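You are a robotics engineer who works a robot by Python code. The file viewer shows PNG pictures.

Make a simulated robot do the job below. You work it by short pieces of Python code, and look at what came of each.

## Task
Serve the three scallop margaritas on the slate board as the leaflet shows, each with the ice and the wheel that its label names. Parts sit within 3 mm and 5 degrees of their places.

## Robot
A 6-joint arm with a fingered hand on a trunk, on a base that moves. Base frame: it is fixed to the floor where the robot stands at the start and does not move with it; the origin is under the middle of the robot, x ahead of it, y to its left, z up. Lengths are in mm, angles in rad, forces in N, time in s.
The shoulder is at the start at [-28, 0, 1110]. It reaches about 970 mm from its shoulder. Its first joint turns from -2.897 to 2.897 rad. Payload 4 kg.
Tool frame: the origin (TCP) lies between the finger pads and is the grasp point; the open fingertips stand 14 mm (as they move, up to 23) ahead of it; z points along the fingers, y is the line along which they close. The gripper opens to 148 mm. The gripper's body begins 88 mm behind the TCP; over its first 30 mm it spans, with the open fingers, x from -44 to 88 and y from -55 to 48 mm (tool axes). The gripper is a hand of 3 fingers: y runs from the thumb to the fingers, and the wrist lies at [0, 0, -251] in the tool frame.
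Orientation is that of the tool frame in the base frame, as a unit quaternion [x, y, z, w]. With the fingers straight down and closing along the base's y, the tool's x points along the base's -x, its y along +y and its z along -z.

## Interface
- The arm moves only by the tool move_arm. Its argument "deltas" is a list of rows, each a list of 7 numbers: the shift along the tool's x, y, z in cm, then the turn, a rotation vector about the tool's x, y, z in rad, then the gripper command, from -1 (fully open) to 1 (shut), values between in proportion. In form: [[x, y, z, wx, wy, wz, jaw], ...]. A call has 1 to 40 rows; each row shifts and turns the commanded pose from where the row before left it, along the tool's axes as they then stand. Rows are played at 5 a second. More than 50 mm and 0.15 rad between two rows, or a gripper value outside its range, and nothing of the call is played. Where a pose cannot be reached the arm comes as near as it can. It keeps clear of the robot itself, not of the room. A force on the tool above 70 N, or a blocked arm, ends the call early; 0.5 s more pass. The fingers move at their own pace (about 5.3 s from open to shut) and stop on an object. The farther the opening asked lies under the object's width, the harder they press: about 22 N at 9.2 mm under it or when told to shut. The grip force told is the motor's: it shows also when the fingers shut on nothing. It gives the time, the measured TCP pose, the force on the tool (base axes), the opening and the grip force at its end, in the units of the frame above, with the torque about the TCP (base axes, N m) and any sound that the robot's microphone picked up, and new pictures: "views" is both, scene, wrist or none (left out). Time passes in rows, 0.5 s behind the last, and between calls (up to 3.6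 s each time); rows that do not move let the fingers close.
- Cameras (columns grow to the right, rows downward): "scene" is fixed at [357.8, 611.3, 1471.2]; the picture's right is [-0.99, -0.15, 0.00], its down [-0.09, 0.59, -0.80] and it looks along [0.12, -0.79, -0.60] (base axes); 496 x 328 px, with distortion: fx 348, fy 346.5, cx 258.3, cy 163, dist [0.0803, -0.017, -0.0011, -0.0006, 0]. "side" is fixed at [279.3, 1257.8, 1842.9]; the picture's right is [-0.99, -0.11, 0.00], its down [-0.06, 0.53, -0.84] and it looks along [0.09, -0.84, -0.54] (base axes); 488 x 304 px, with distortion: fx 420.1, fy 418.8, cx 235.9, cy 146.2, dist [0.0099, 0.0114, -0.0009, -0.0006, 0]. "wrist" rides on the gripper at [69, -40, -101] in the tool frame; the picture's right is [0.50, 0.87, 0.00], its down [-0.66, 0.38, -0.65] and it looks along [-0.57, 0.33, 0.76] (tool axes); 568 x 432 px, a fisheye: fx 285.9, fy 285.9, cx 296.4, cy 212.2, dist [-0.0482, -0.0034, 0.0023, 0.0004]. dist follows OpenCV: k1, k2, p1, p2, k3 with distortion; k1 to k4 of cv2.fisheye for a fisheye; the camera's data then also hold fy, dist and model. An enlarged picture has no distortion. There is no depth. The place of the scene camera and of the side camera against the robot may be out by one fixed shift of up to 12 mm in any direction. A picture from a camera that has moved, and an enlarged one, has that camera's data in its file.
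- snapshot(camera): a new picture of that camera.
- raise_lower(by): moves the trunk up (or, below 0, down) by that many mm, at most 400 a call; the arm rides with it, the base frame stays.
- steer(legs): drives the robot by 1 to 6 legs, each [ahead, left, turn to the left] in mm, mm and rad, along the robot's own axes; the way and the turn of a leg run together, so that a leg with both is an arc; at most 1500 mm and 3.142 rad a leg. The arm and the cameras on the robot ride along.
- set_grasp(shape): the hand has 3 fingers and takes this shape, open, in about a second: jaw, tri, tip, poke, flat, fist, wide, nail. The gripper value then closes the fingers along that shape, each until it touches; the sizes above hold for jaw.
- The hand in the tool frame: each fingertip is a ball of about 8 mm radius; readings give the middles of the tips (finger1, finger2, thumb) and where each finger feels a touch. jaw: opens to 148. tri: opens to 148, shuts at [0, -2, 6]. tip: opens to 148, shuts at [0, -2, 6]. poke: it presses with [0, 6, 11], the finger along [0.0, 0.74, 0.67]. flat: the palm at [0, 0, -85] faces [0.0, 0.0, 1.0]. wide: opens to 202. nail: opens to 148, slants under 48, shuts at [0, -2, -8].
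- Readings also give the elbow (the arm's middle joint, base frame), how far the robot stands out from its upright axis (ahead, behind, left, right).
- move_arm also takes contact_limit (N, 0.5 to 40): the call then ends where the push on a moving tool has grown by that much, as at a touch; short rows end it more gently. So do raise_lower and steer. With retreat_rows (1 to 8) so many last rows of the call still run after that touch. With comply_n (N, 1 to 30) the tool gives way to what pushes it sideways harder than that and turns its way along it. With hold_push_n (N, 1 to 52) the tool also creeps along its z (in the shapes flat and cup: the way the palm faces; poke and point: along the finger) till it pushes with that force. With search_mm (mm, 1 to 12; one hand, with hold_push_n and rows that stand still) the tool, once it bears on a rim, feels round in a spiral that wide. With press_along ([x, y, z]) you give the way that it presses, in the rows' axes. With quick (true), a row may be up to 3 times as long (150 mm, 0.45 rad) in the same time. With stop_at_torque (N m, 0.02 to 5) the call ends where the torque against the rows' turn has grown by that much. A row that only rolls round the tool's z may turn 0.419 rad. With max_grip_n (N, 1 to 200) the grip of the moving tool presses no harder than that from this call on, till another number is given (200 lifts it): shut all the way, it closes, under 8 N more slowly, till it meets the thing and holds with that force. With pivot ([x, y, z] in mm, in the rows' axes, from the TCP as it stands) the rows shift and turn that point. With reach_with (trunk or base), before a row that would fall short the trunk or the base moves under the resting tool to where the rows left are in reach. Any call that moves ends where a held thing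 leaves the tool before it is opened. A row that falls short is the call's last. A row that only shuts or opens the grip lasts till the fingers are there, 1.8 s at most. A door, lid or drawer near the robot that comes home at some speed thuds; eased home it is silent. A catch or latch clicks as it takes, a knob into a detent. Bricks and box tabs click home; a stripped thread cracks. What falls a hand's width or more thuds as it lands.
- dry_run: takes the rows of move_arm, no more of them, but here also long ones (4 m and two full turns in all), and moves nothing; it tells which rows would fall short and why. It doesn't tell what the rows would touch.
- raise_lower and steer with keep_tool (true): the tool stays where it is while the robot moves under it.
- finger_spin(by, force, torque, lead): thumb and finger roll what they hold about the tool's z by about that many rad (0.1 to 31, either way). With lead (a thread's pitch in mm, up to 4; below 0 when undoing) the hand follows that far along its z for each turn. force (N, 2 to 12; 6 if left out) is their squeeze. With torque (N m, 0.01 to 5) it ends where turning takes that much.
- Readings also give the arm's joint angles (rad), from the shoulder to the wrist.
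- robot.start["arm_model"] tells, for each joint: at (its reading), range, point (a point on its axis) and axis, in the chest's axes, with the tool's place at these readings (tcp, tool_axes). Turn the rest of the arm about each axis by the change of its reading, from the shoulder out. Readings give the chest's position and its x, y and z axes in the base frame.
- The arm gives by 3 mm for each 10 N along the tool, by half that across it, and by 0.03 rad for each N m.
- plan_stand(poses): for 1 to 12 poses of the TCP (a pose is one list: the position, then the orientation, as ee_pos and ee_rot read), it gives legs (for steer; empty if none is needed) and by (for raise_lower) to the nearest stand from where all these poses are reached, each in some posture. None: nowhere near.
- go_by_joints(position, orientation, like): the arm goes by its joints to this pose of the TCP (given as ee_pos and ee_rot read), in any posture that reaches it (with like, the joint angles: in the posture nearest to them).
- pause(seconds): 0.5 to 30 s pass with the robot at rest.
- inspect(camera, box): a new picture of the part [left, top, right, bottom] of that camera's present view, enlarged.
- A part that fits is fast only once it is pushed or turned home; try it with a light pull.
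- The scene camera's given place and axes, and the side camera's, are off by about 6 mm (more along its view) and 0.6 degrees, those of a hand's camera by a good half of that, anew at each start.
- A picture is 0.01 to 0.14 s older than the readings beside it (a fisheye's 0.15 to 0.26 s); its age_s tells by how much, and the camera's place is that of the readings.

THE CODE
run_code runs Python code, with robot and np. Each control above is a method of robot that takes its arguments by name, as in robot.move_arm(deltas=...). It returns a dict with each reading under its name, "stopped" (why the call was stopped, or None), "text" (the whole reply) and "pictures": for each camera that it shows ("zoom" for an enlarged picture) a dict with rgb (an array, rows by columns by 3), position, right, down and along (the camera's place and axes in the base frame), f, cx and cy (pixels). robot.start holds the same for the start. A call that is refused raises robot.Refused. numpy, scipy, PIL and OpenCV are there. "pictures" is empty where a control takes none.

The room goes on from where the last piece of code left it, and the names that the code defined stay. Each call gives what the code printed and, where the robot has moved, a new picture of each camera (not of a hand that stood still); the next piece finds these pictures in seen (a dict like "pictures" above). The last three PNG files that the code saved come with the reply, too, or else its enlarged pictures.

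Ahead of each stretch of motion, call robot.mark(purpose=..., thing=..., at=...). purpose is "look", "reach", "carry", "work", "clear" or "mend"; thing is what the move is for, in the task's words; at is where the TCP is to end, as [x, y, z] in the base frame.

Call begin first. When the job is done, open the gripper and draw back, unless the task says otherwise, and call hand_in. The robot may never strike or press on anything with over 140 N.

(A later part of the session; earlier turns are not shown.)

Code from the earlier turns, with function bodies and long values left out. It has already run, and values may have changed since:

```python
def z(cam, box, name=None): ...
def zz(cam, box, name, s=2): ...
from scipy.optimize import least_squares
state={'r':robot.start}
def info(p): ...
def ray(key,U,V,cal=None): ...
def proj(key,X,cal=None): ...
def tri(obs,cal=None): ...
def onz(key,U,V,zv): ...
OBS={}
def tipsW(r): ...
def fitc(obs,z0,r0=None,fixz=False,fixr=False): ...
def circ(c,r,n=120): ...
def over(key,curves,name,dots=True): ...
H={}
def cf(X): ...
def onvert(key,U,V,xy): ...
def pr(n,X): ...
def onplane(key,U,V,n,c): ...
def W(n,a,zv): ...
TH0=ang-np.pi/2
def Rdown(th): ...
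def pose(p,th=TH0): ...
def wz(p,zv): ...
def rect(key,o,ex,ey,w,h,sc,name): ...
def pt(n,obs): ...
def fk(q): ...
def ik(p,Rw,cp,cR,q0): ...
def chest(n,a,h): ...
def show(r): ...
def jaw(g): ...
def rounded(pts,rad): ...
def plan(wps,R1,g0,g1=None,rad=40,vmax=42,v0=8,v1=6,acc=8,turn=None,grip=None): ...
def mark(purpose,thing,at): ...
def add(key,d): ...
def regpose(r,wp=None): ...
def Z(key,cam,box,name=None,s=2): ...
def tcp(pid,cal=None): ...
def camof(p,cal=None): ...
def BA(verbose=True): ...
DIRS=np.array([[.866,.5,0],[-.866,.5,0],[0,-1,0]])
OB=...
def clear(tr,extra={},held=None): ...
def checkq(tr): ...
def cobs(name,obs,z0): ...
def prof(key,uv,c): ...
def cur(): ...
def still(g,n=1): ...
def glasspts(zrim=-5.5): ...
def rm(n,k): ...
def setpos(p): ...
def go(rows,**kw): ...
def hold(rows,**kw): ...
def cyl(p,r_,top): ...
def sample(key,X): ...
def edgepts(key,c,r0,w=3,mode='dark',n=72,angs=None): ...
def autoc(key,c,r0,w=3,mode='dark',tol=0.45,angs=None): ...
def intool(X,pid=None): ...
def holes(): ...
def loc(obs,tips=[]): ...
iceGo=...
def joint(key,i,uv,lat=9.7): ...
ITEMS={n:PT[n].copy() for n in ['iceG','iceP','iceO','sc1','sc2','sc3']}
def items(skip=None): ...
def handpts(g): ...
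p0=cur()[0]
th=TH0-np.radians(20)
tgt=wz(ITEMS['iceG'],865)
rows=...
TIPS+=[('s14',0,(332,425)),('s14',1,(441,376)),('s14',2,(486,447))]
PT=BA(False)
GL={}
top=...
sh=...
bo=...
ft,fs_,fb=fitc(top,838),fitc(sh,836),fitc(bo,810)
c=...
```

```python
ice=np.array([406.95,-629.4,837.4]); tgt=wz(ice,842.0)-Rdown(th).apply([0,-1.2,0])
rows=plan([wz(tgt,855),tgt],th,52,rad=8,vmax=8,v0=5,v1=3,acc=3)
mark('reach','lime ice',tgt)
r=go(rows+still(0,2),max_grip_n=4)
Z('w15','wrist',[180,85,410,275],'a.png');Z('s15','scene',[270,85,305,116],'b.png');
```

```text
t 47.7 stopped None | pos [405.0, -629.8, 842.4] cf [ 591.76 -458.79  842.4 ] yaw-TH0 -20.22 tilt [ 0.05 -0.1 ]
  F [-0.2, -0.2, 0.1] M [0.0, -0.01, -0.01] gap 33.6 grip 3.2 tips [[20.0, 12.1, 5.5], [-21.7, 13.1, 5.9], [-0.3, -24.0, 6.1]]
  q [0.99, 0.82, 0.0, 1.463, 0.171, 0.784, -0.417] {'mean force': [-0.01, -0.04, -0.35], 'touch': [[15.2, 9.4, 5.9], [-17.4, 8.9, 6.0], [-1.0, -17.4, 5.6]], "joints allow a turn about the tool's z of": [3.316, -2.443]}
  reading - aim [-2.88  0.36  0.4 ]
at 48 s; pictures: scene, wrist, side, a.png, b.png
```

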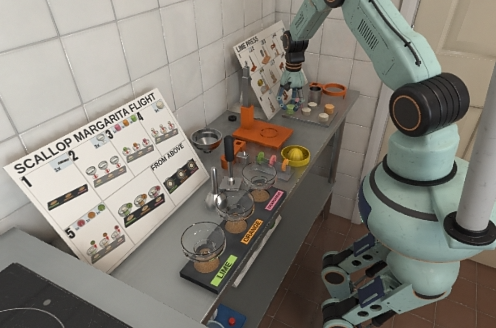

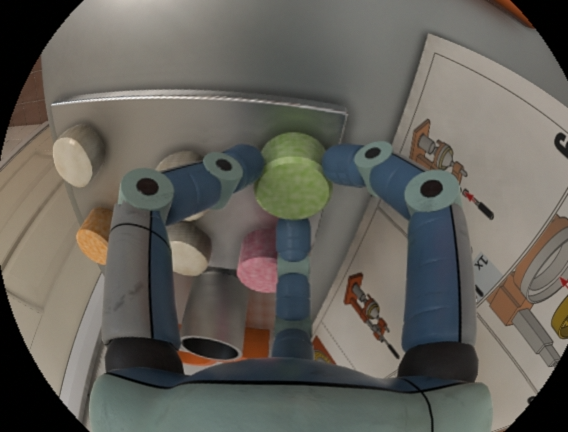

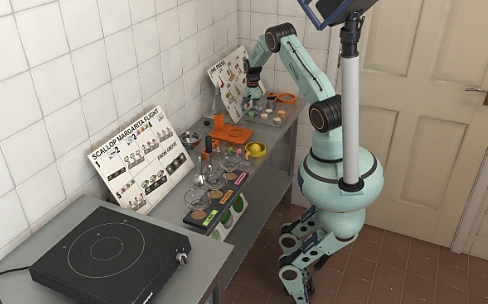

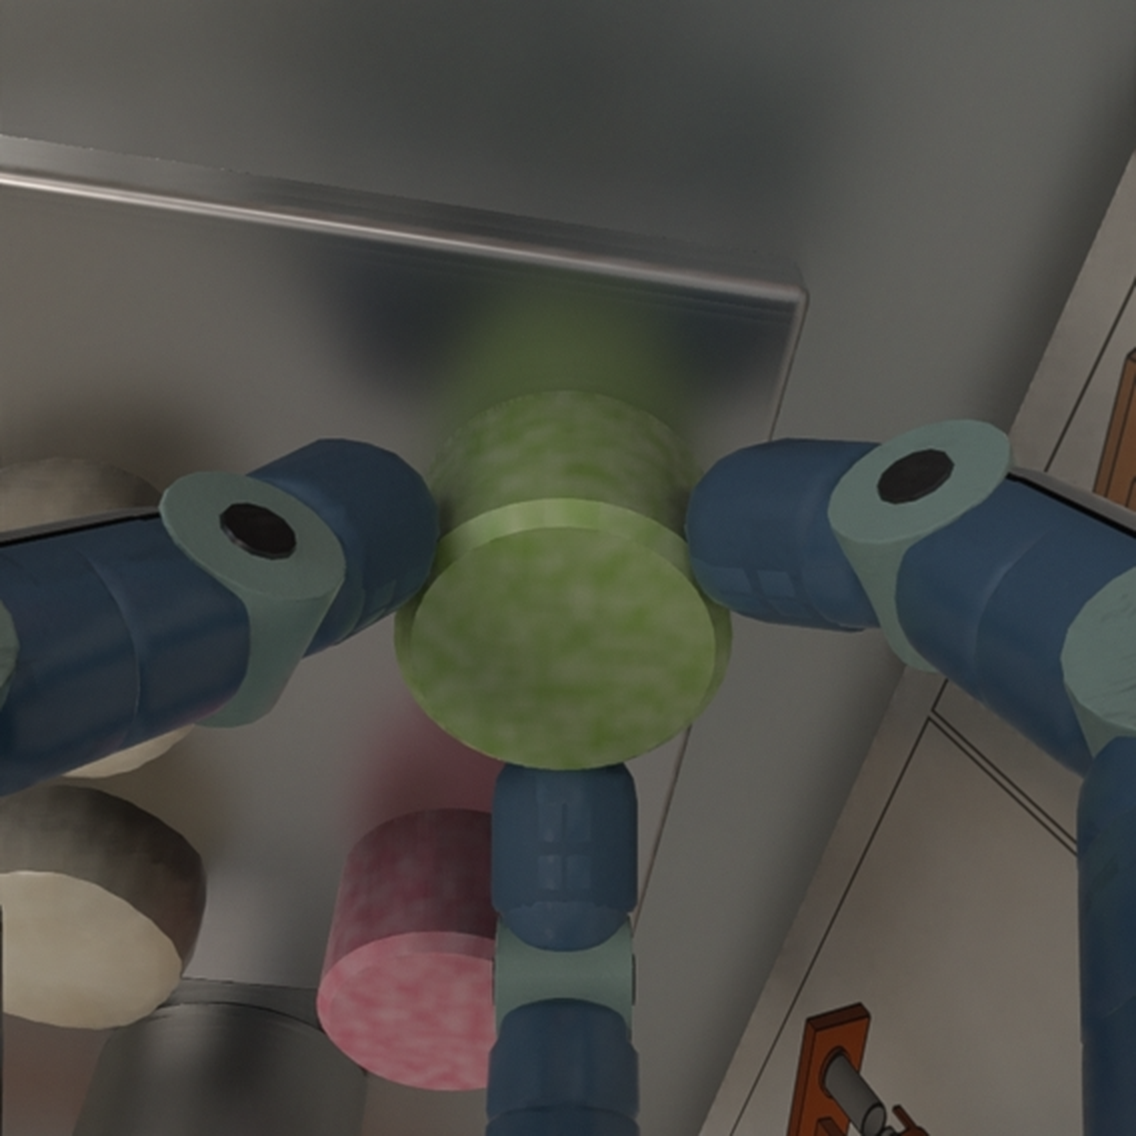

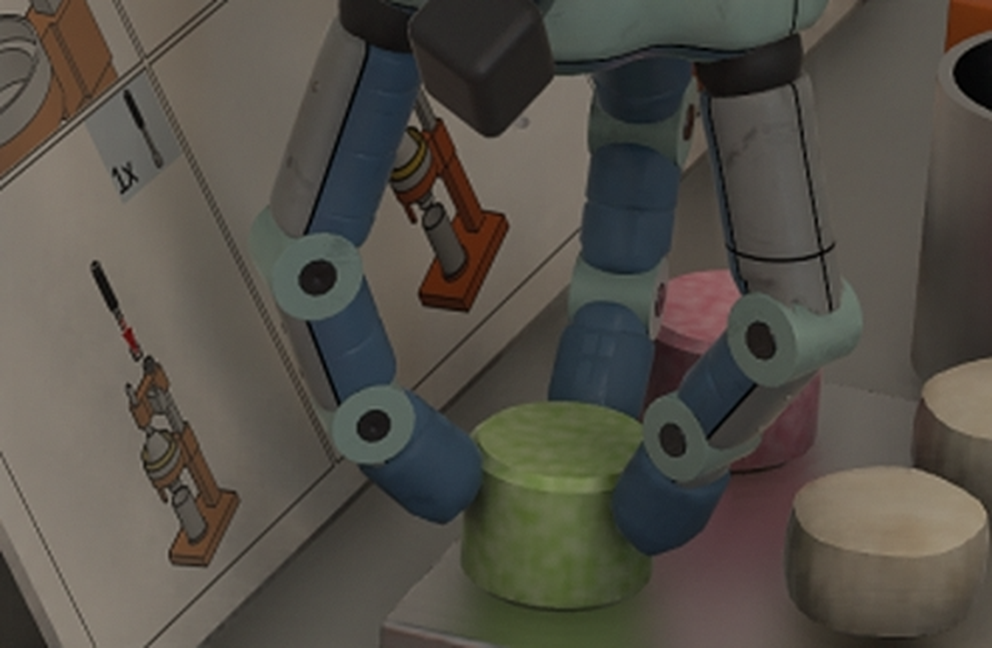

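```python
top={'w15':[(411,640),(440,575),(500,537),(565,527),(630,538),(690,580),(716,640),(680,722),(565,769),(455,728)],'s15':[(477,441),(562,402),(505,413),(620,412),(560,481),(505,469)]}
f=fitc(top,839); offi=intool(f[0]); print(f,offi)
for k,l in {'w15':[(0,(916,476)),(2,(258,530))],'s15':[(0,(373,426)),(0,(317,277)),(2,(672,438)),(2,(761,340))]}.items(): print(k,[joint(k,i,uv,9) for i,uv in l])
def cylpts(r_,z0,z1): return np.array([[r_*np.cos(a),r_*np.sin(a),zv,.5] for a in np.linspace(0,2*np.pi,12,endpoint=False) for zv in (z0,z1)])
del ITEMS['iceG']
def carry_to_glass(n,off,zend,th,thing,zfinal,ztr=952,held=cylpts(18.3,3,32),g=34):
    p0=cur()[0]; hov=wz(GL[n],zend)-Rdown(th).apply([off[0],off[1],0]); c0=cf(p0)
    rows=plan([wz(p0,905),W(min(480,c0[0]+10),-200,ztr),wz(hov,ztr+4),hov],th,0,rad=[0,40,120,26,0],vmax=44,v0=5,acc=5,v1=4,turn=(1,2.8))
    sv=OB.pop('glass'+n); c=clear([(p,R_,g) for p,R_,_ in state['traj']],items(),held=held); OB['glass'+n]=sv; print(len(rows),c); checkq(state['traj'])
    assert min(c.values())>3
    mark('carry',thing,wz(hov,zfinal)); return go(rows)
r=carry_to_glass('L',offi,912,th,'lime ice',897)
Z('w16','wrist',[160,30,430,290],'a.png');Z('s16','scene',[170,205,238,270],'b.png');
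```

```text
(array([ 407.39, -633.24,  837.72,   16.51]), 0.27) [-2.68  1.59  4.29]
w15 [array([ 39.74, -11.39]), array([ 33.77, -15.7 ])]
s15 [array([39.51, -8.87]), array([ 51.45, -40.13]), array([ 35.42, -14.25]), array([ 54.79, -40.98])]
28 {'iceP': 15.0, 'sc2': 19.3, 'glassG': 19.5, 'glassO': 20.5, 'lever': 36.9}
qmin [-0.56  0.09  0.    1.46 -0.11  0.61 -0.42] qmax [0.99 0.81 0.   2.3  0.17 0.86 1.32] maxstep [0.13 0.08 0.   0.12 0.03 0.04 0.15]
t 53.8 stopped None | pos [543.8, 136.6, 912.2] cf [467.17 310.04 912.2 ] yaw-TH0 -20.22 tilt [-0.01 -0.26]
  F [-0.1, -0.2, 0.0] M [-0.03, -0.02, 0.0] gap 33.3 grip 3.2 tips [[21.4, 11.8, 6.5], [-21.8, 13.6, 5.5], [-0.3, -24.0, 6.1]]
  q [-0.555, 0.55, 0.0, 1.674, -0.112, 0.798, 1.319] {'touch': [[15.8, 9.8, 6.7], [-17.0, 9.3, 5.3], [-0.8, -18.4, 5.6]], "joints allow a turn about the tool's z of": [1.571, -4.189]}
  reading - aim [ 0.58 -1.34  0.2 ]
at 54 s; pictures: scene, wrist, side, a.png, b.png
```

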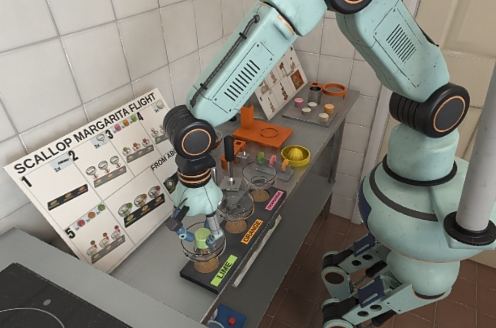

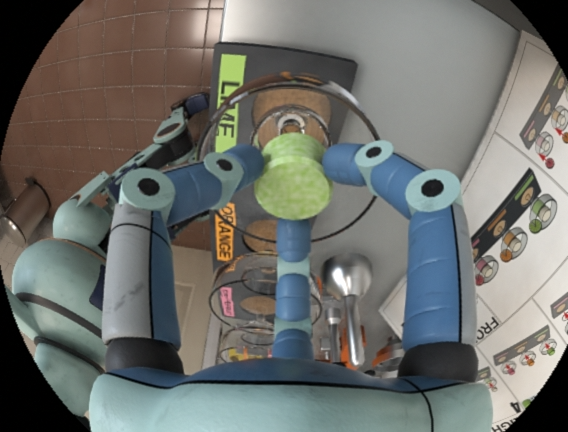

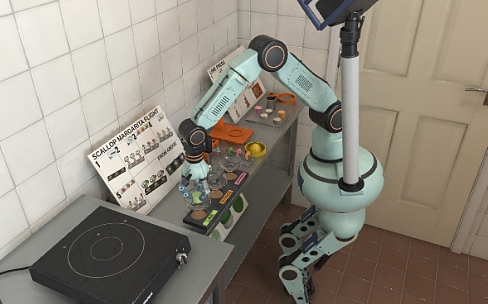

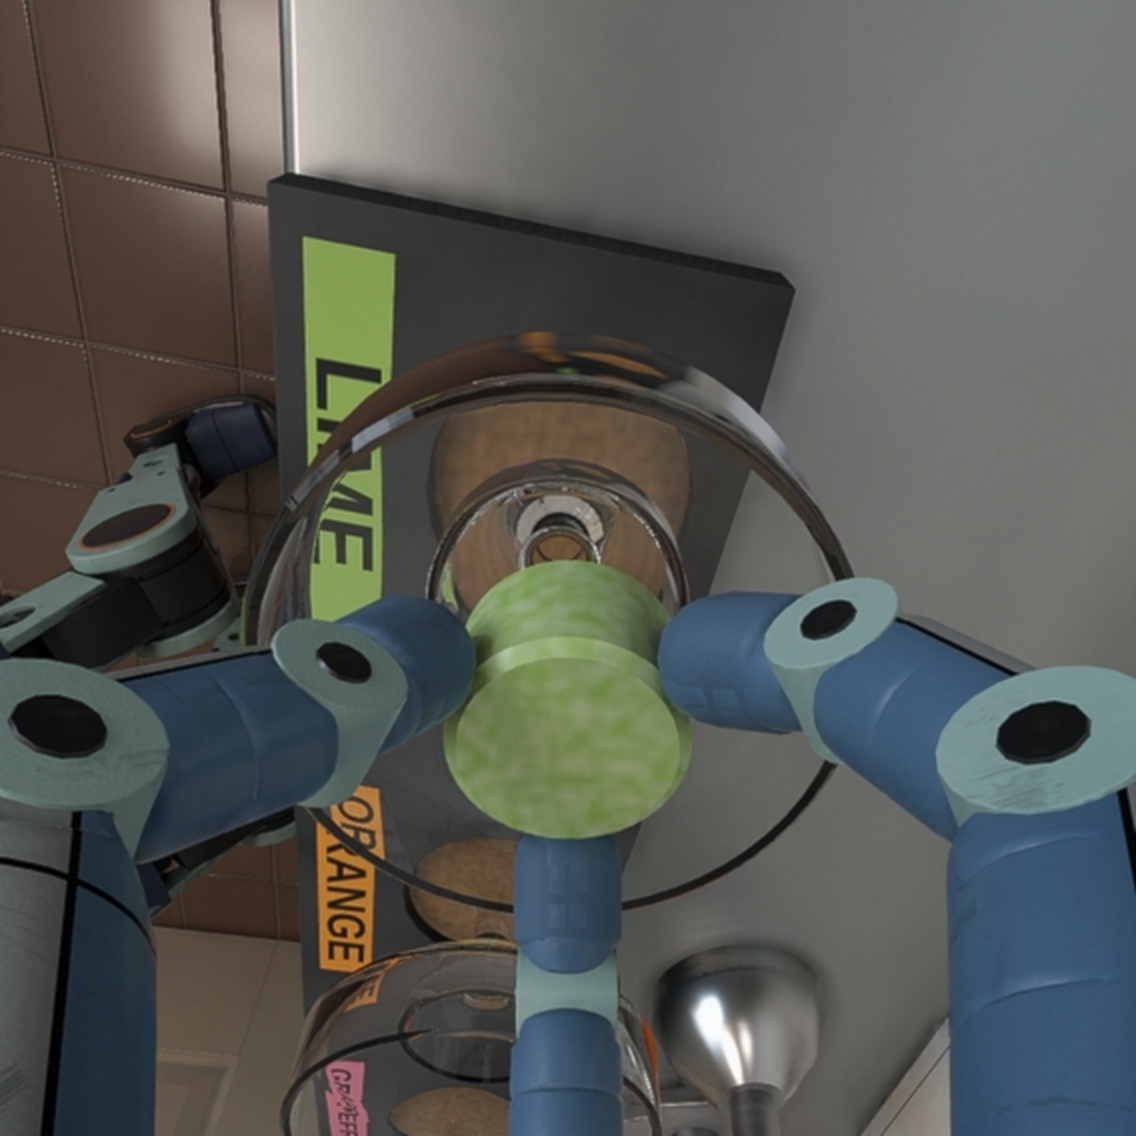

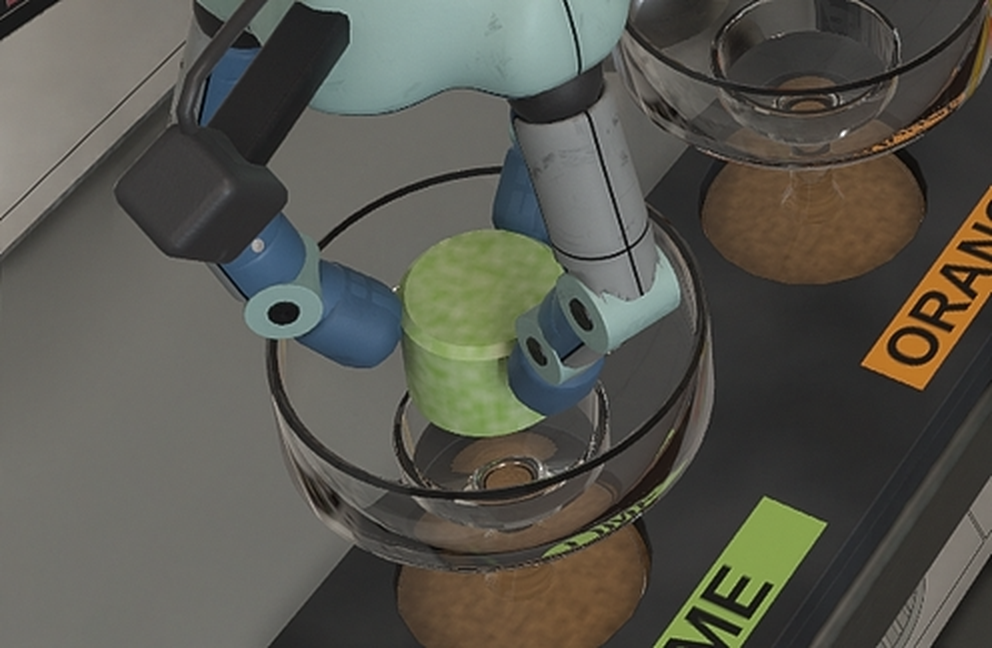

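```python
def rimobs(k,n,angs=None):
    pts=autoc(k,GL[n],45.35,angs=angs); c=fitc({k:pts},GL[n][2],fixz=True); print('rim',k,len(pts),c); return (k,GL[n],tuple(proj(k,c[0][:3])[0]))
loc([rimobs('w16','L'),('w16','L3',(302,236)),('w16','L4',(396,254)),('w16','O2',(319,970))])
rimobs('w16','L');rimobs('s16','L')
top={'w16':[(456,742),(478,693),(520,666),(567,658),(615,666),(660,697),(680,742),(652,803),(567,838),(487,806)],'s16':[(405,295),(425,255),(490,230),(540,241),(420,329),(465,345),(505,341)]}
bo={'w16':[(470,612),(510,574),(567,560),(625,574),(663,610)],'s16':[(413,402),(440,428),(485,437),(530,426)]}
ft,fb=fitc(top,908),fitc(bo,882); print(ft,intool(ft[0]),fb,intool(fb[0]),GL['L'],intool(GL['L']))
print(fitc({'w16':top['w16']},908,16.55,fixr=True))
Z('s16w','scene',[222,195,248,218],'a.png')
Z('w16k','wrist',[345,130,405,190],'b.png')
c=GL['O']
over('s16w',[circ(wz(c,871),20.3),circ(wz(c,858),20)],'c.png')
```

```text
rim w16 43 (array([541.71, 138.81, 900.58,  45.39]), 0.17)
loc [544.32 133.81 911.49] d [ 0.52 -2.79 -0.71] [ 0.03 -0.06  0.02] res [-0.36  0.45  0.18  0.38  0.05 -0.42  0.44 -0.52]
rim w16 43 (array([542.92, 135.04, 900.58,  45.17]), 0.16)
rim s16 49 (array([542.51, 134.96, 900.58,  45.51]), 0.14)
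(array([544.25, 130.95, 907.45,  16.52]), 0.2) [-2.23  1.75  4.05] (array([544.22, 131.89, 882.35,  18.3 ]), 0.05) [-1.47  1.05 29.15] [542.74 134.86 900.58] [-0.17 -1.92 10.9 ]
(array([544.29, 130.98, 907.36,  16.55]), 0.18)
at 54 s; pictures: a.png, b.png, c.png
```

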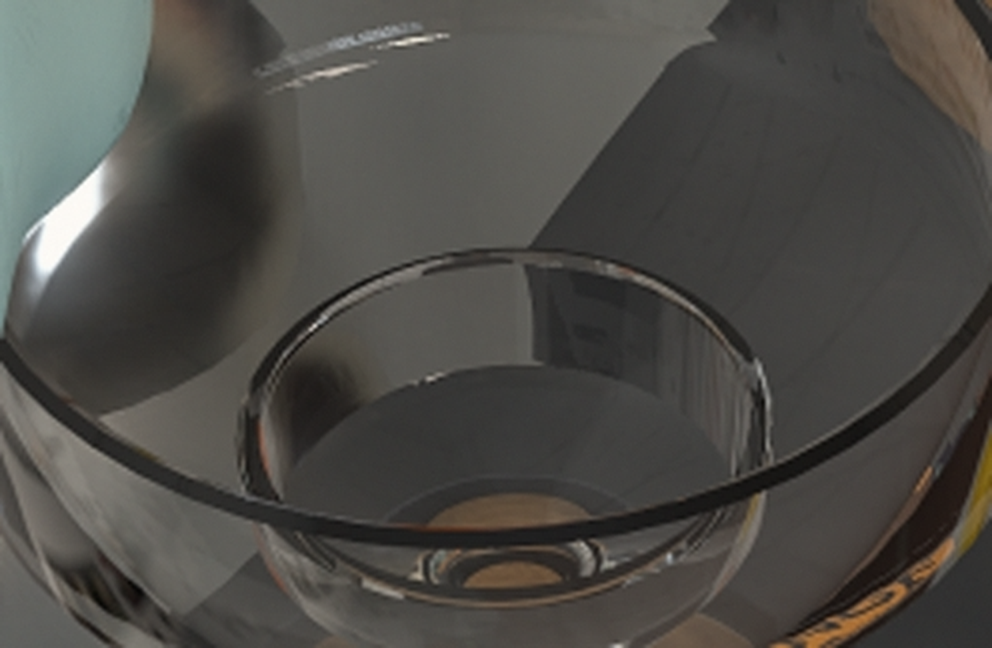

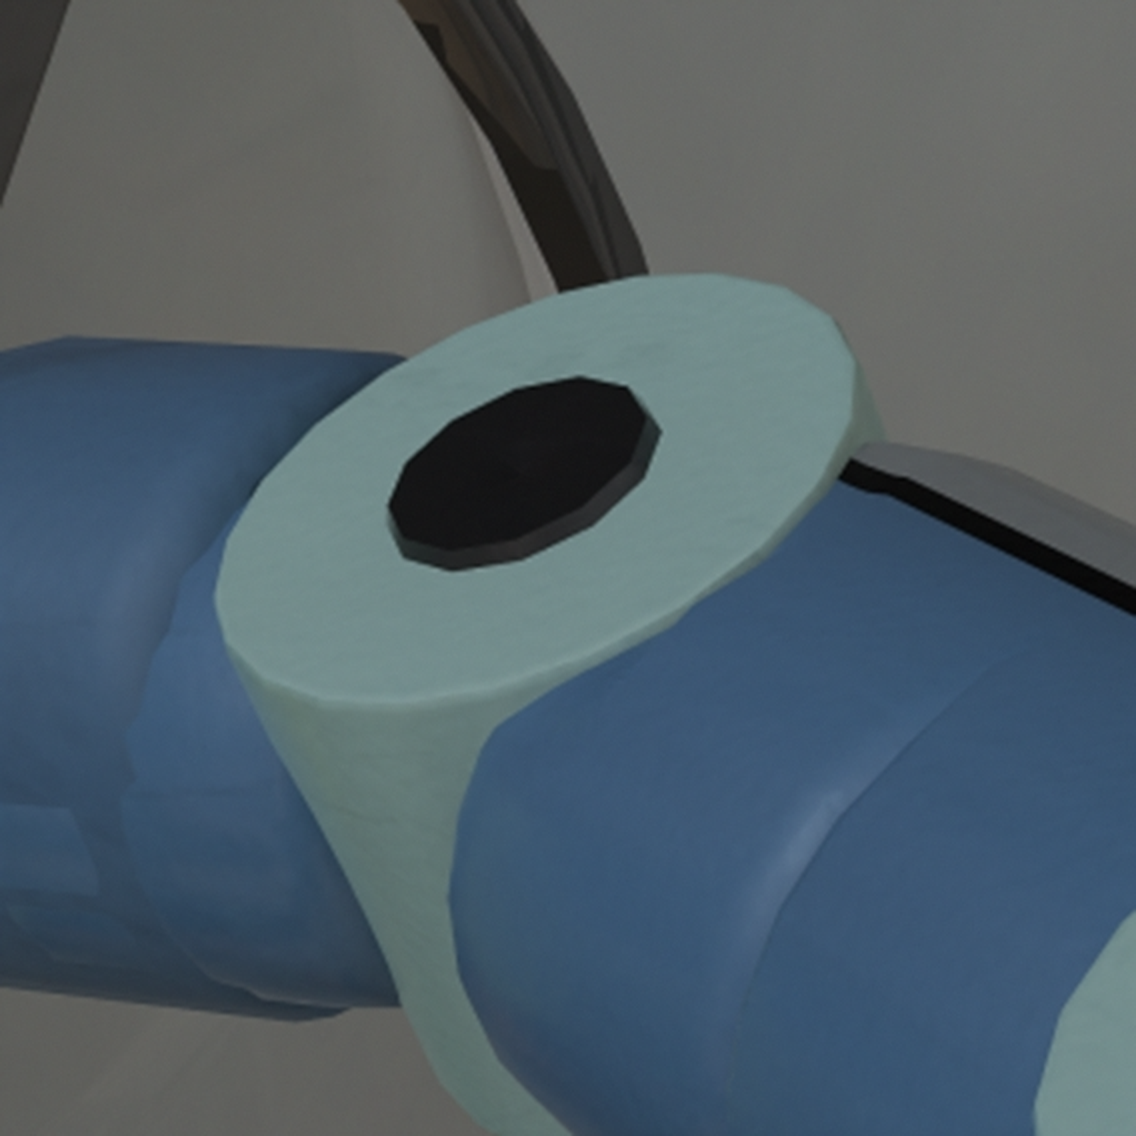

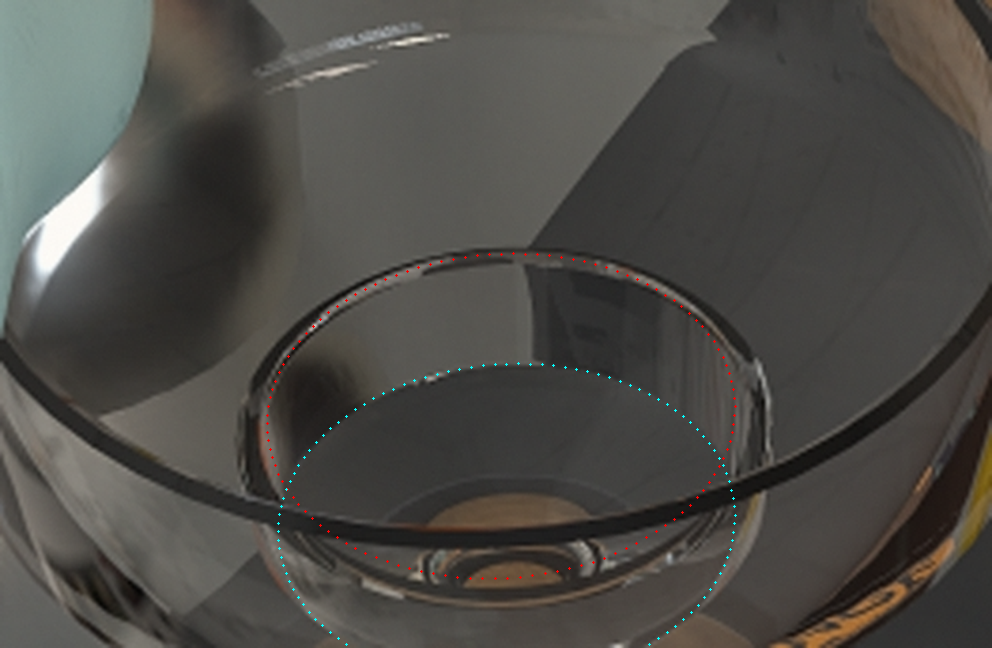

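```python
t=cur()[0]; d=np.array([-1.5,3.2,0])
rows=plan([t+d-[0,0,5],wz(t+d,899.4)],th,0,rad=2,vmax=3.5,v0=3.5,v1=1.5,acc=1)
mark('carry','lime ice',wz(t+d,899.4))
r=go(rows,contact_limit=2.5)
Z('w17','wrist',[160,30,430,290],'a.png');Z('s17','scene',[175,218,230,262],'b.png');Z('d17','side',[175,183,215,215],'c.png');
rimobs('s17','L');rimobs('w17','L');
```

```text
t 55.6 stopped stopped in row 5: the force on the tool changed by as much as was asked; the commanded pose now lies on the row's line, as far along as the tool got | pos [542.0, 138.4, 900.4] cf [464.88 311.14 900.4 ] yaw-TH0 -20.22 tilt [ 0.05 -0.1 ]
  F [-0.1, -1.2, 0.5] M [-0.01, -0.03, -0.01] gap 33.3 grip 2.7 tips [[21.4, 11.8, 6.5], [-21.8, 13.6, 5.5], [-0.3, -24.0, 6.1]]
  q [-0.56, 0.569, 0.0, 1.677, -0.115, 0.775, 1.328] {'touch': [[15.3, 8.9, 6.2], [-16.8, 9.4, 4.5], [-0.8, -18.3, 5.8]], "joints allow a turn about the tool's z of": [1.571, -4.189], 'stopped in row 5': "the force on the tool changed by as much as was asked; the commanded pose now lies on the row's line, as far along as the tool got"}
  reading - aim [-0.82  1.39  0.  ]
rim s17 56 (array([543.41, 135.04, 900.58,  45.3 ]), 0.19)
rim w17 40 (array([543.8 , 134.68, 900.58,  45.67]), 0.12)
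at 56 s; pictures: scene, wrist, side, a.png, b.png, c.png
```

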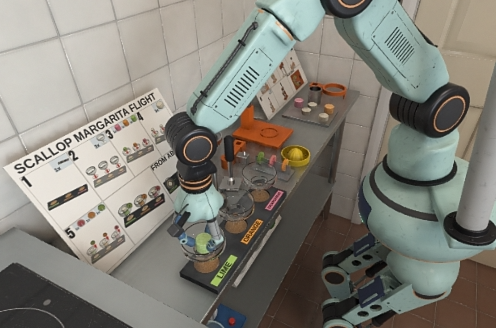

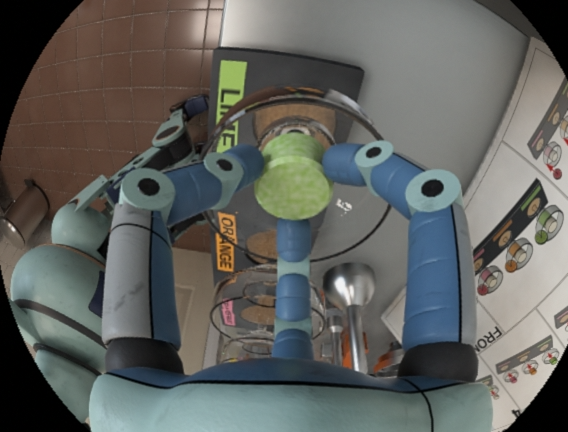

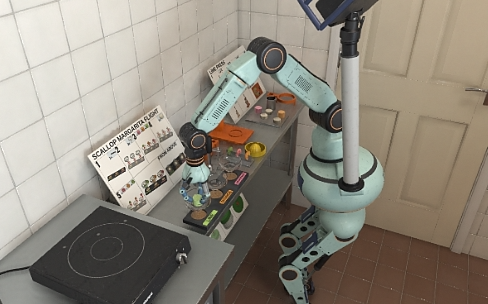

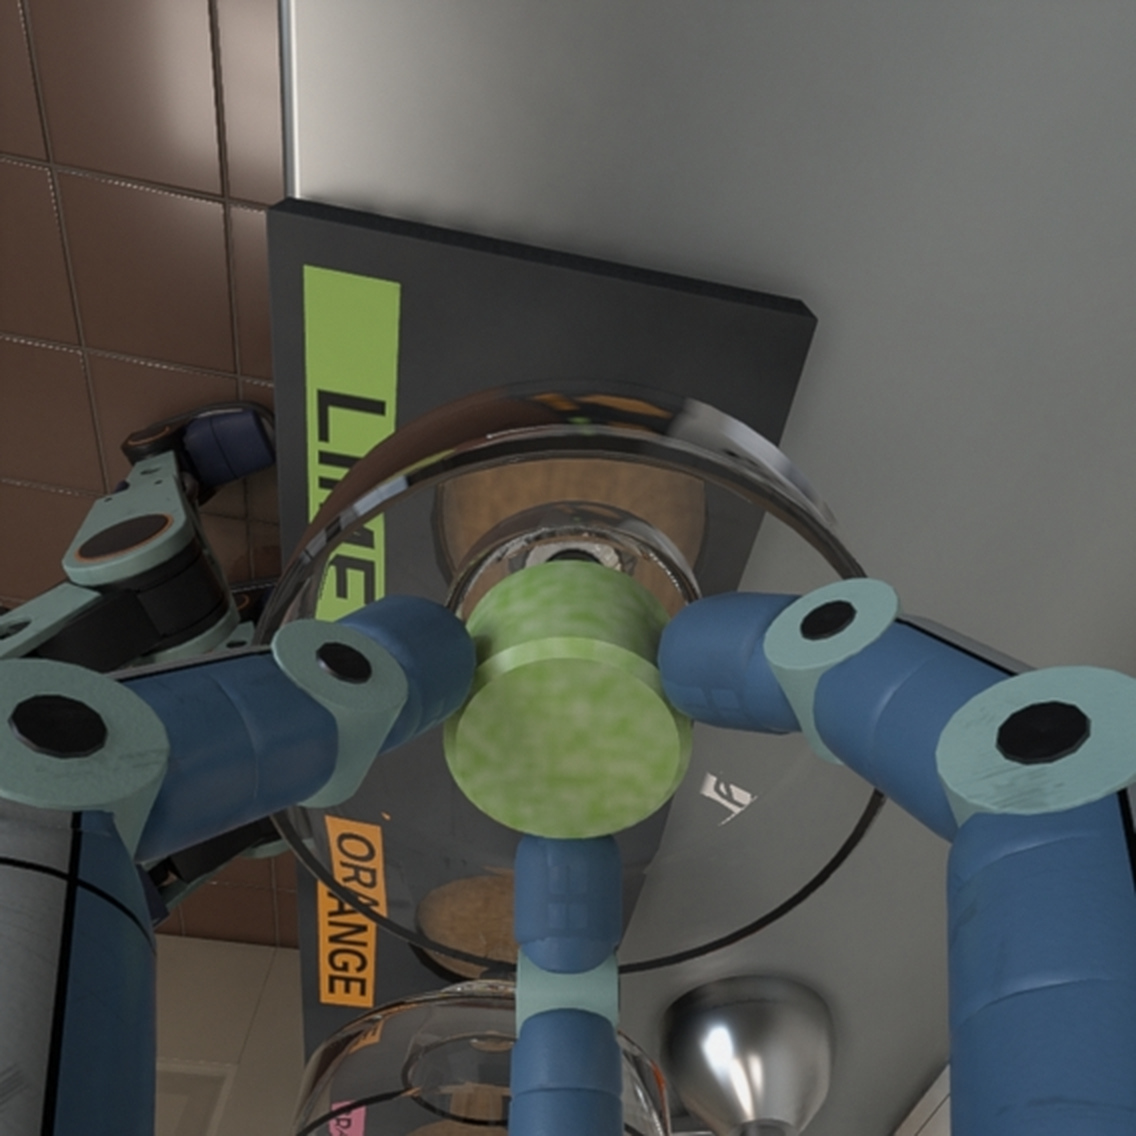

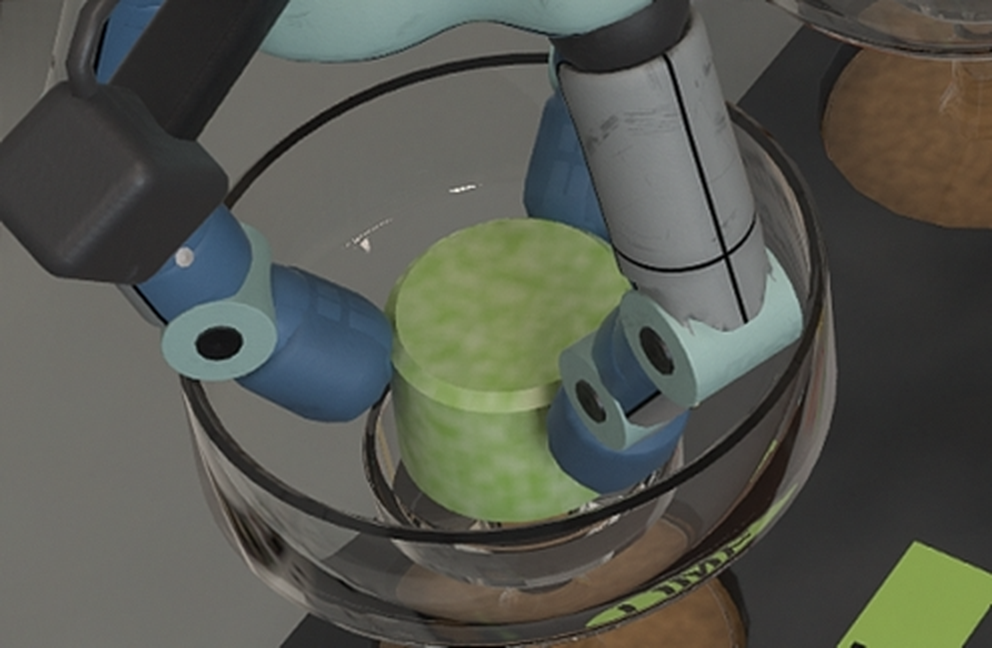

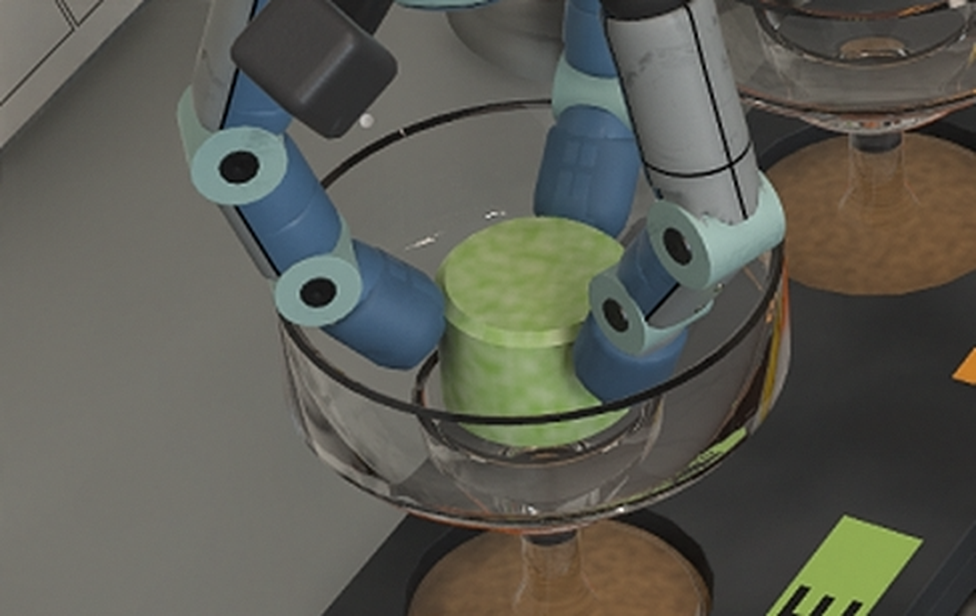

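```python
loc([('w17','L3',(304,265)),('w17','L4',(401,283)),('w17','O2',(321,1004)),('w17','O1',(372,1006))])
o={k:autoc(k,GL['L'],45.35) for k in ['w17','s17','d17']}; f=fitc(o,900.6); print('rim',f,intool(f[0]))
top={'w17':[(456,742),(478,693),(520,666),(567,658),(615,666),(660,697),(680,742),(652,803),(567,838),(487,806)],'s17':[(396,315),(420,258),(520,218),(595,235),(420,366),(490,392),(545,385)]}
bo={'w17':[(470,612),(510,574),(567,560),(625,574),(663,610)],'s17':[(406,470),(440,505),(500,522),(560,514)]}
ft,fb=fitc(top,896),fitc(bo,871); print(ft,intool(ft[0]),fb,intool(fb[0]))
X,e=tri([('w17',828,619),('s17',220,344),('d17',318,292)]); print('knuckle1',intool(X),e)
X,e=tri([('w17',344,662),('s17',590,402),('d17',616,314)]); print('knuckleT',intool(X),e)
Z('s17f','scene',[185,245,230,280],'a.png')
Z('d17k','side',[176,190,194,204],'b.png');
```

```text
loc [542.45 136.78 900.17] d [ 0.45 -1.62 -0.23] [-0.   -0.01 -0.02] res [-0.06  0.4   0.24 -0.22  0.01 -1.15 -0.23  0.75]
rim (array([543.48, 135.13, 900.9 ,  45.37]), 0.28) [-0.62  1.84 -0.73]
(array([542.49, 134.17, 896.36,  16.55]), 0.18) [-1.98  1.69  3.82] (array([542.51, 135.24, 871.68,  18.31]), 0.09) [-1.13  0.97 28.5 ]
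knuckle1 [38.29 13.63 -8.2 ] [0.17 0.37 0.24]
knuckleT [  7.87 -33.51 -13.37] [0.23 0.31 0.25]
at 56 s; pictures: a.png, b.png
```

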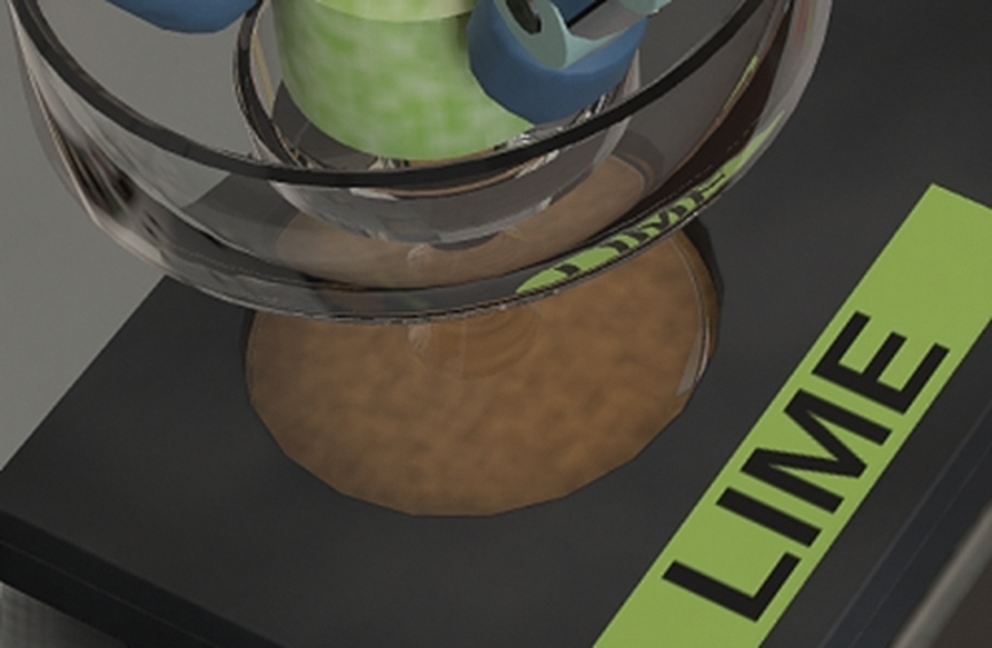

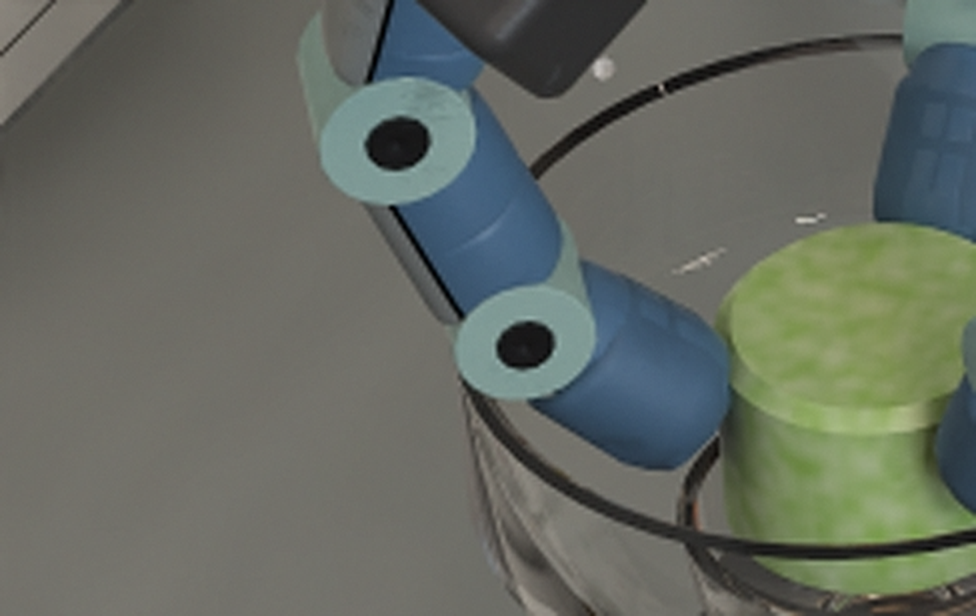

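```python
t=cur()[0]
rows=plan([t+[0.1,-0.5,1.6]],th,0,vmax=3,v0=3,v1=3)
mark('carry','lime ice',t+[0.1,-0.5,1.6])
r=go(rows+still(0,1)+still(38.5,1))
Z('w18','wrist',[160,30,430,290],'a.png');Z('s18','scene',[175,218,230,262],'b.png');
rimobs('s18','L');rimobs('w18','L');
```

```text
t 56.8 stopped None | pos [543.5, 139.3, 902.1] cf [465.99 312.49 902.1 ] yaw-TH0 -20.22 tilt [ 0.05 -0.1 ]
  F [-0.2, -0.7, 1.2] M [0.0, 0.0, 0.04] gap 37.4 grip 0.1 tips [[23.3, 13.3, 6.0], [-24.2, 13.5, 5.5], [1.0, -27.0, 5.8]]
  q [-0.56, 0.567, 0.0, 1.677, -0.115, 0.777, 1.328] {'mean force': [-0.36, 0.16, 0.01], 'touch': [[38.9, 20.8, 0.4], None, None], "joints allow a turn about the tool's z of": [1.571, -4.189]}
  reading - aim [0.95 3.02 0.33]
rim s18 55 (array([542.97, 135.13, 900.58,  45.33]), 0.2)
rim w18 43 (array([543.29, 133.72, 900.58,  45.75]), 0.18)
at 57 s; pictures: scene, wrist, side, a.png, b.png
```

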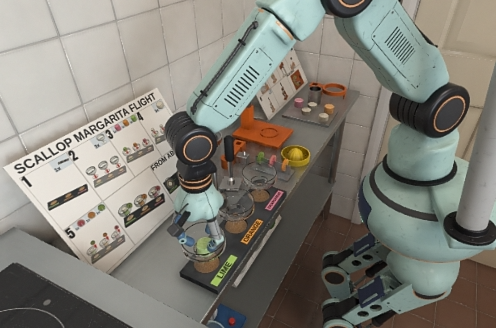

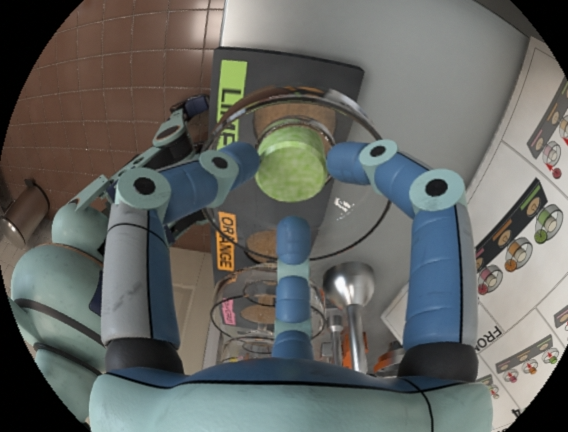

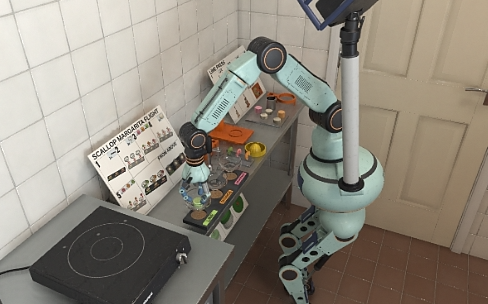

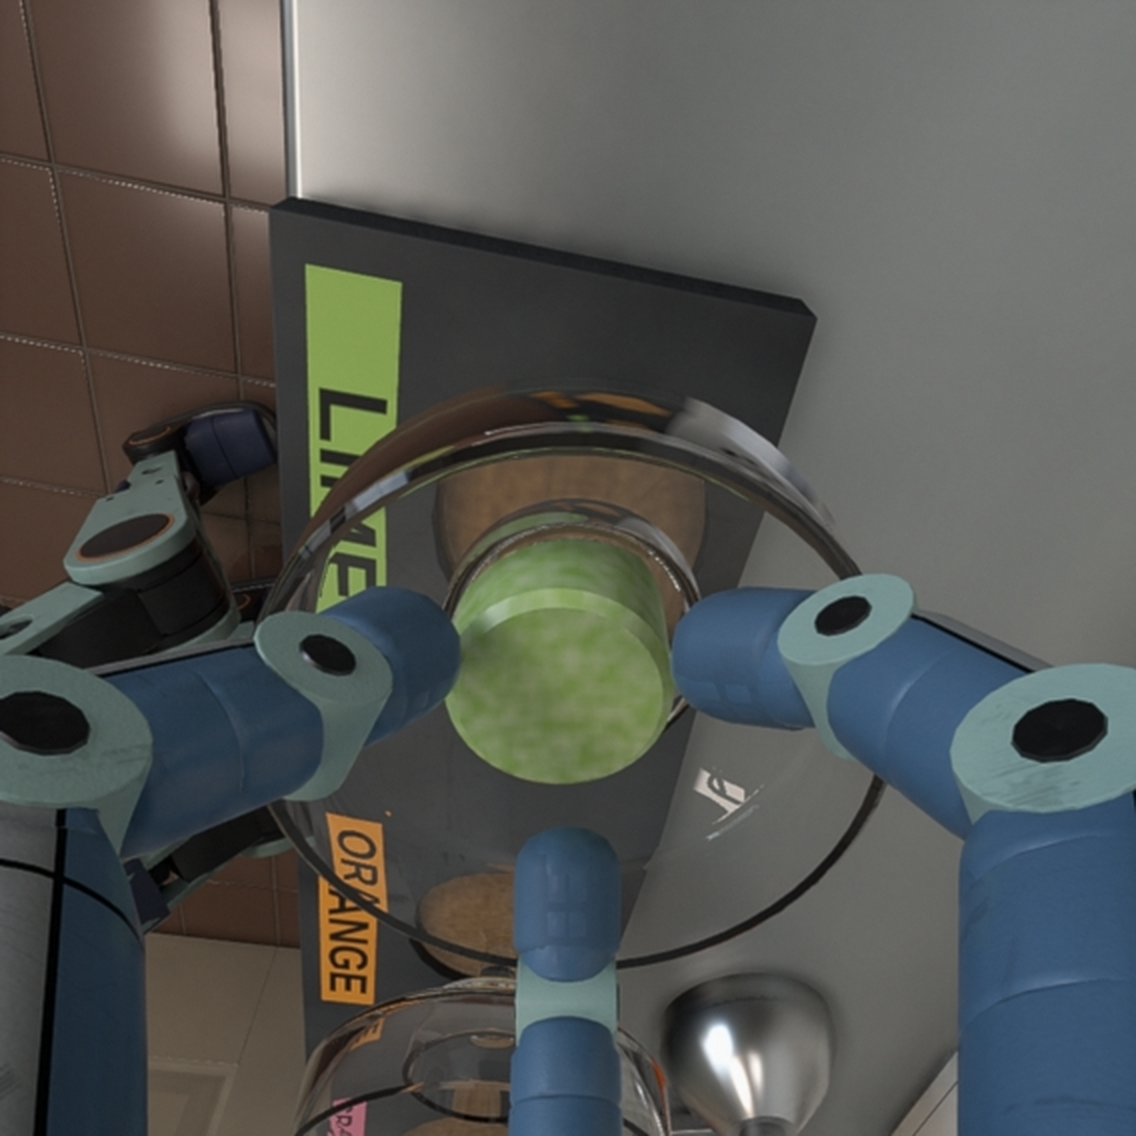

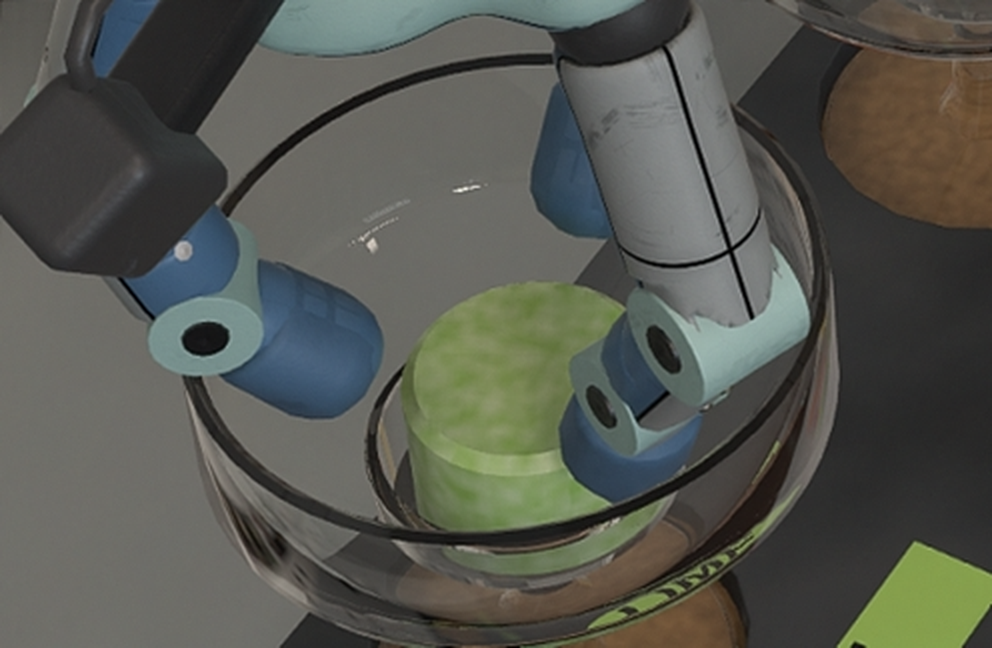

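```python
def fitc3(obs,c0,r0,fixr=False):
    rs=[ray(k,*uv) for k,l in obs.items() for uv in l]; O=np.array([r[0] for r in rs]);D=np.array([r[1] for r in rs])
    def res(x):
        n=np.array([x[4],x[5],1.]); X=O+D*(((x[:3]-O)@n)/(D@n))[:,None]; return np.r_[np.linalg.norm(X-x[:3],axis=1)-x[3],(x[3]-r0)*(10 if fixr else 1e-3)]
    s=least_squares(res,np.r_[c0[:3],r0,0,0]); return s.x[:4],np.degrees(s.x[4:]),round(float(np.std(s.fun)),2)
loc([('w18','L3',(305,264)),('w18','L4',(402,282)),('w18','O2',(322,1001)),('w18','O1',(374,1004))])
top={'w18':[(452,690),(478,635),(520,613),(560,608),(605,617),(645,650),(662,697),(635,757),(560,784),(480,755)],'s18':[(413,378),(440,318),(535,281),(605,296),(437,429),(500,454),(550,451)]}
ft=fitc(top,883); print(ft,fitc3(top,ft[0],16.55),GL['L'])
```

```text
loc [542.44 136.8  901.29] d [-1.06 -2.5  -0.81] [ 0.   -0.01 -0.06] res [ 0.16  0.48  0.2  -0.22  0.11 -0.85 -0.9   0.37]
(array([540.79, 135.24, 884.56,  16.62]), 0.17) (array([540.73, 135.  , 884.24,  16.81]), array([-0.61, -1.13]), 0.16) [542.74 134.86 900.58]
at 57 s; pictures: none, as the robot has not moved
```

```python
ICE={'L':ft[0][:3]}
KM=np.array([[1.005,-0.0013,0],[0.0013,1.005,0],[0,0,1]])
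_plan=plan
def plan(*a,**k):
    rows=_plan(*a,**k); Rp=cur()[1]
    for row,(p,Rn,g) in zip(rows,state['traj']):
        row[:3]=[float(v) for v in Rp.inv().apply(KM@Rp.apply(row[:3]))]; Rp=Rn
    return rows
for n in ITEMS: ITEMS[n]=PT[n].copy()
def reach_item(name,th,g0,g1,zend,thing,ztr=945):
    p0=cur()[0]; tgt=wz(ITEMS[name],zend); ct=cf(tgt)
    rows=plan([wz(p0,ztr),W(min(478,ct[0]+5),-200,ztr-5),wz(tgt,905),tgt],th,g0,g1,rad=[0,24,120,36,0],vmax=46,v0=6,acc=7,v1=4,turn=(1.3,2.9),grip=(1.3,2.3))
    c=clear(state['traj'][3:],items(name)); print(len(rows),c); checkq(state['traj'])
    assert min(c.values())>4
    mark('reach',thing,wz(tgt,zend-10)); return go(rows)
r=reach_item('iceO',th,38.5,50,854,'orange ice')
Z('w19','wrist',[215,85,375,245],'a.png');Z('s19','scene',[312,88,347,118],'b.png');Z('s19g','scene',[175,218,230,262],'c.png');
```

```text
26 {'glassG': 25.9, 'glassO': 27.2, 'sc1': 27.2, 'glassL': 28.4, 'sc3': 30.8}
qmin [-0.56  0.1   0.    1.65 -0.11  0.56 -0.72] qmax [1.25 0.74 0.   2.34 0.21 0.84 1.32] maxstep [0.14 0.07 0.   0.1  0.04 0.05 0.16]
t 62.5 stopped None | pos [254.9, -654.9, 855.8] cf [ 458.61 -532.49  855.8 ] yaw-TH0 -20.22 tilt [ 0.05 -0.1 ]
  F [0.5, 0.4, 0.5] M [0.02, 0.02, 0.02] gap 48.1 grip 0.1 tips [[28.1, 17.4, 6.1], [-27.0, 16.0, 5.9], [-0.8, -33.8, 5.9]]
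  q [1.25, 0.744, 0.0, 1.655, 0.213, 0.707, -0.721] {"joints allow a turn about the tool's z of": [3.665, -2.269]}
  reading - aim [-3.38 -0.29  1.8 ]
at 62 s; pictures: scene, wrist, side, a.png, b.png, c.png
```

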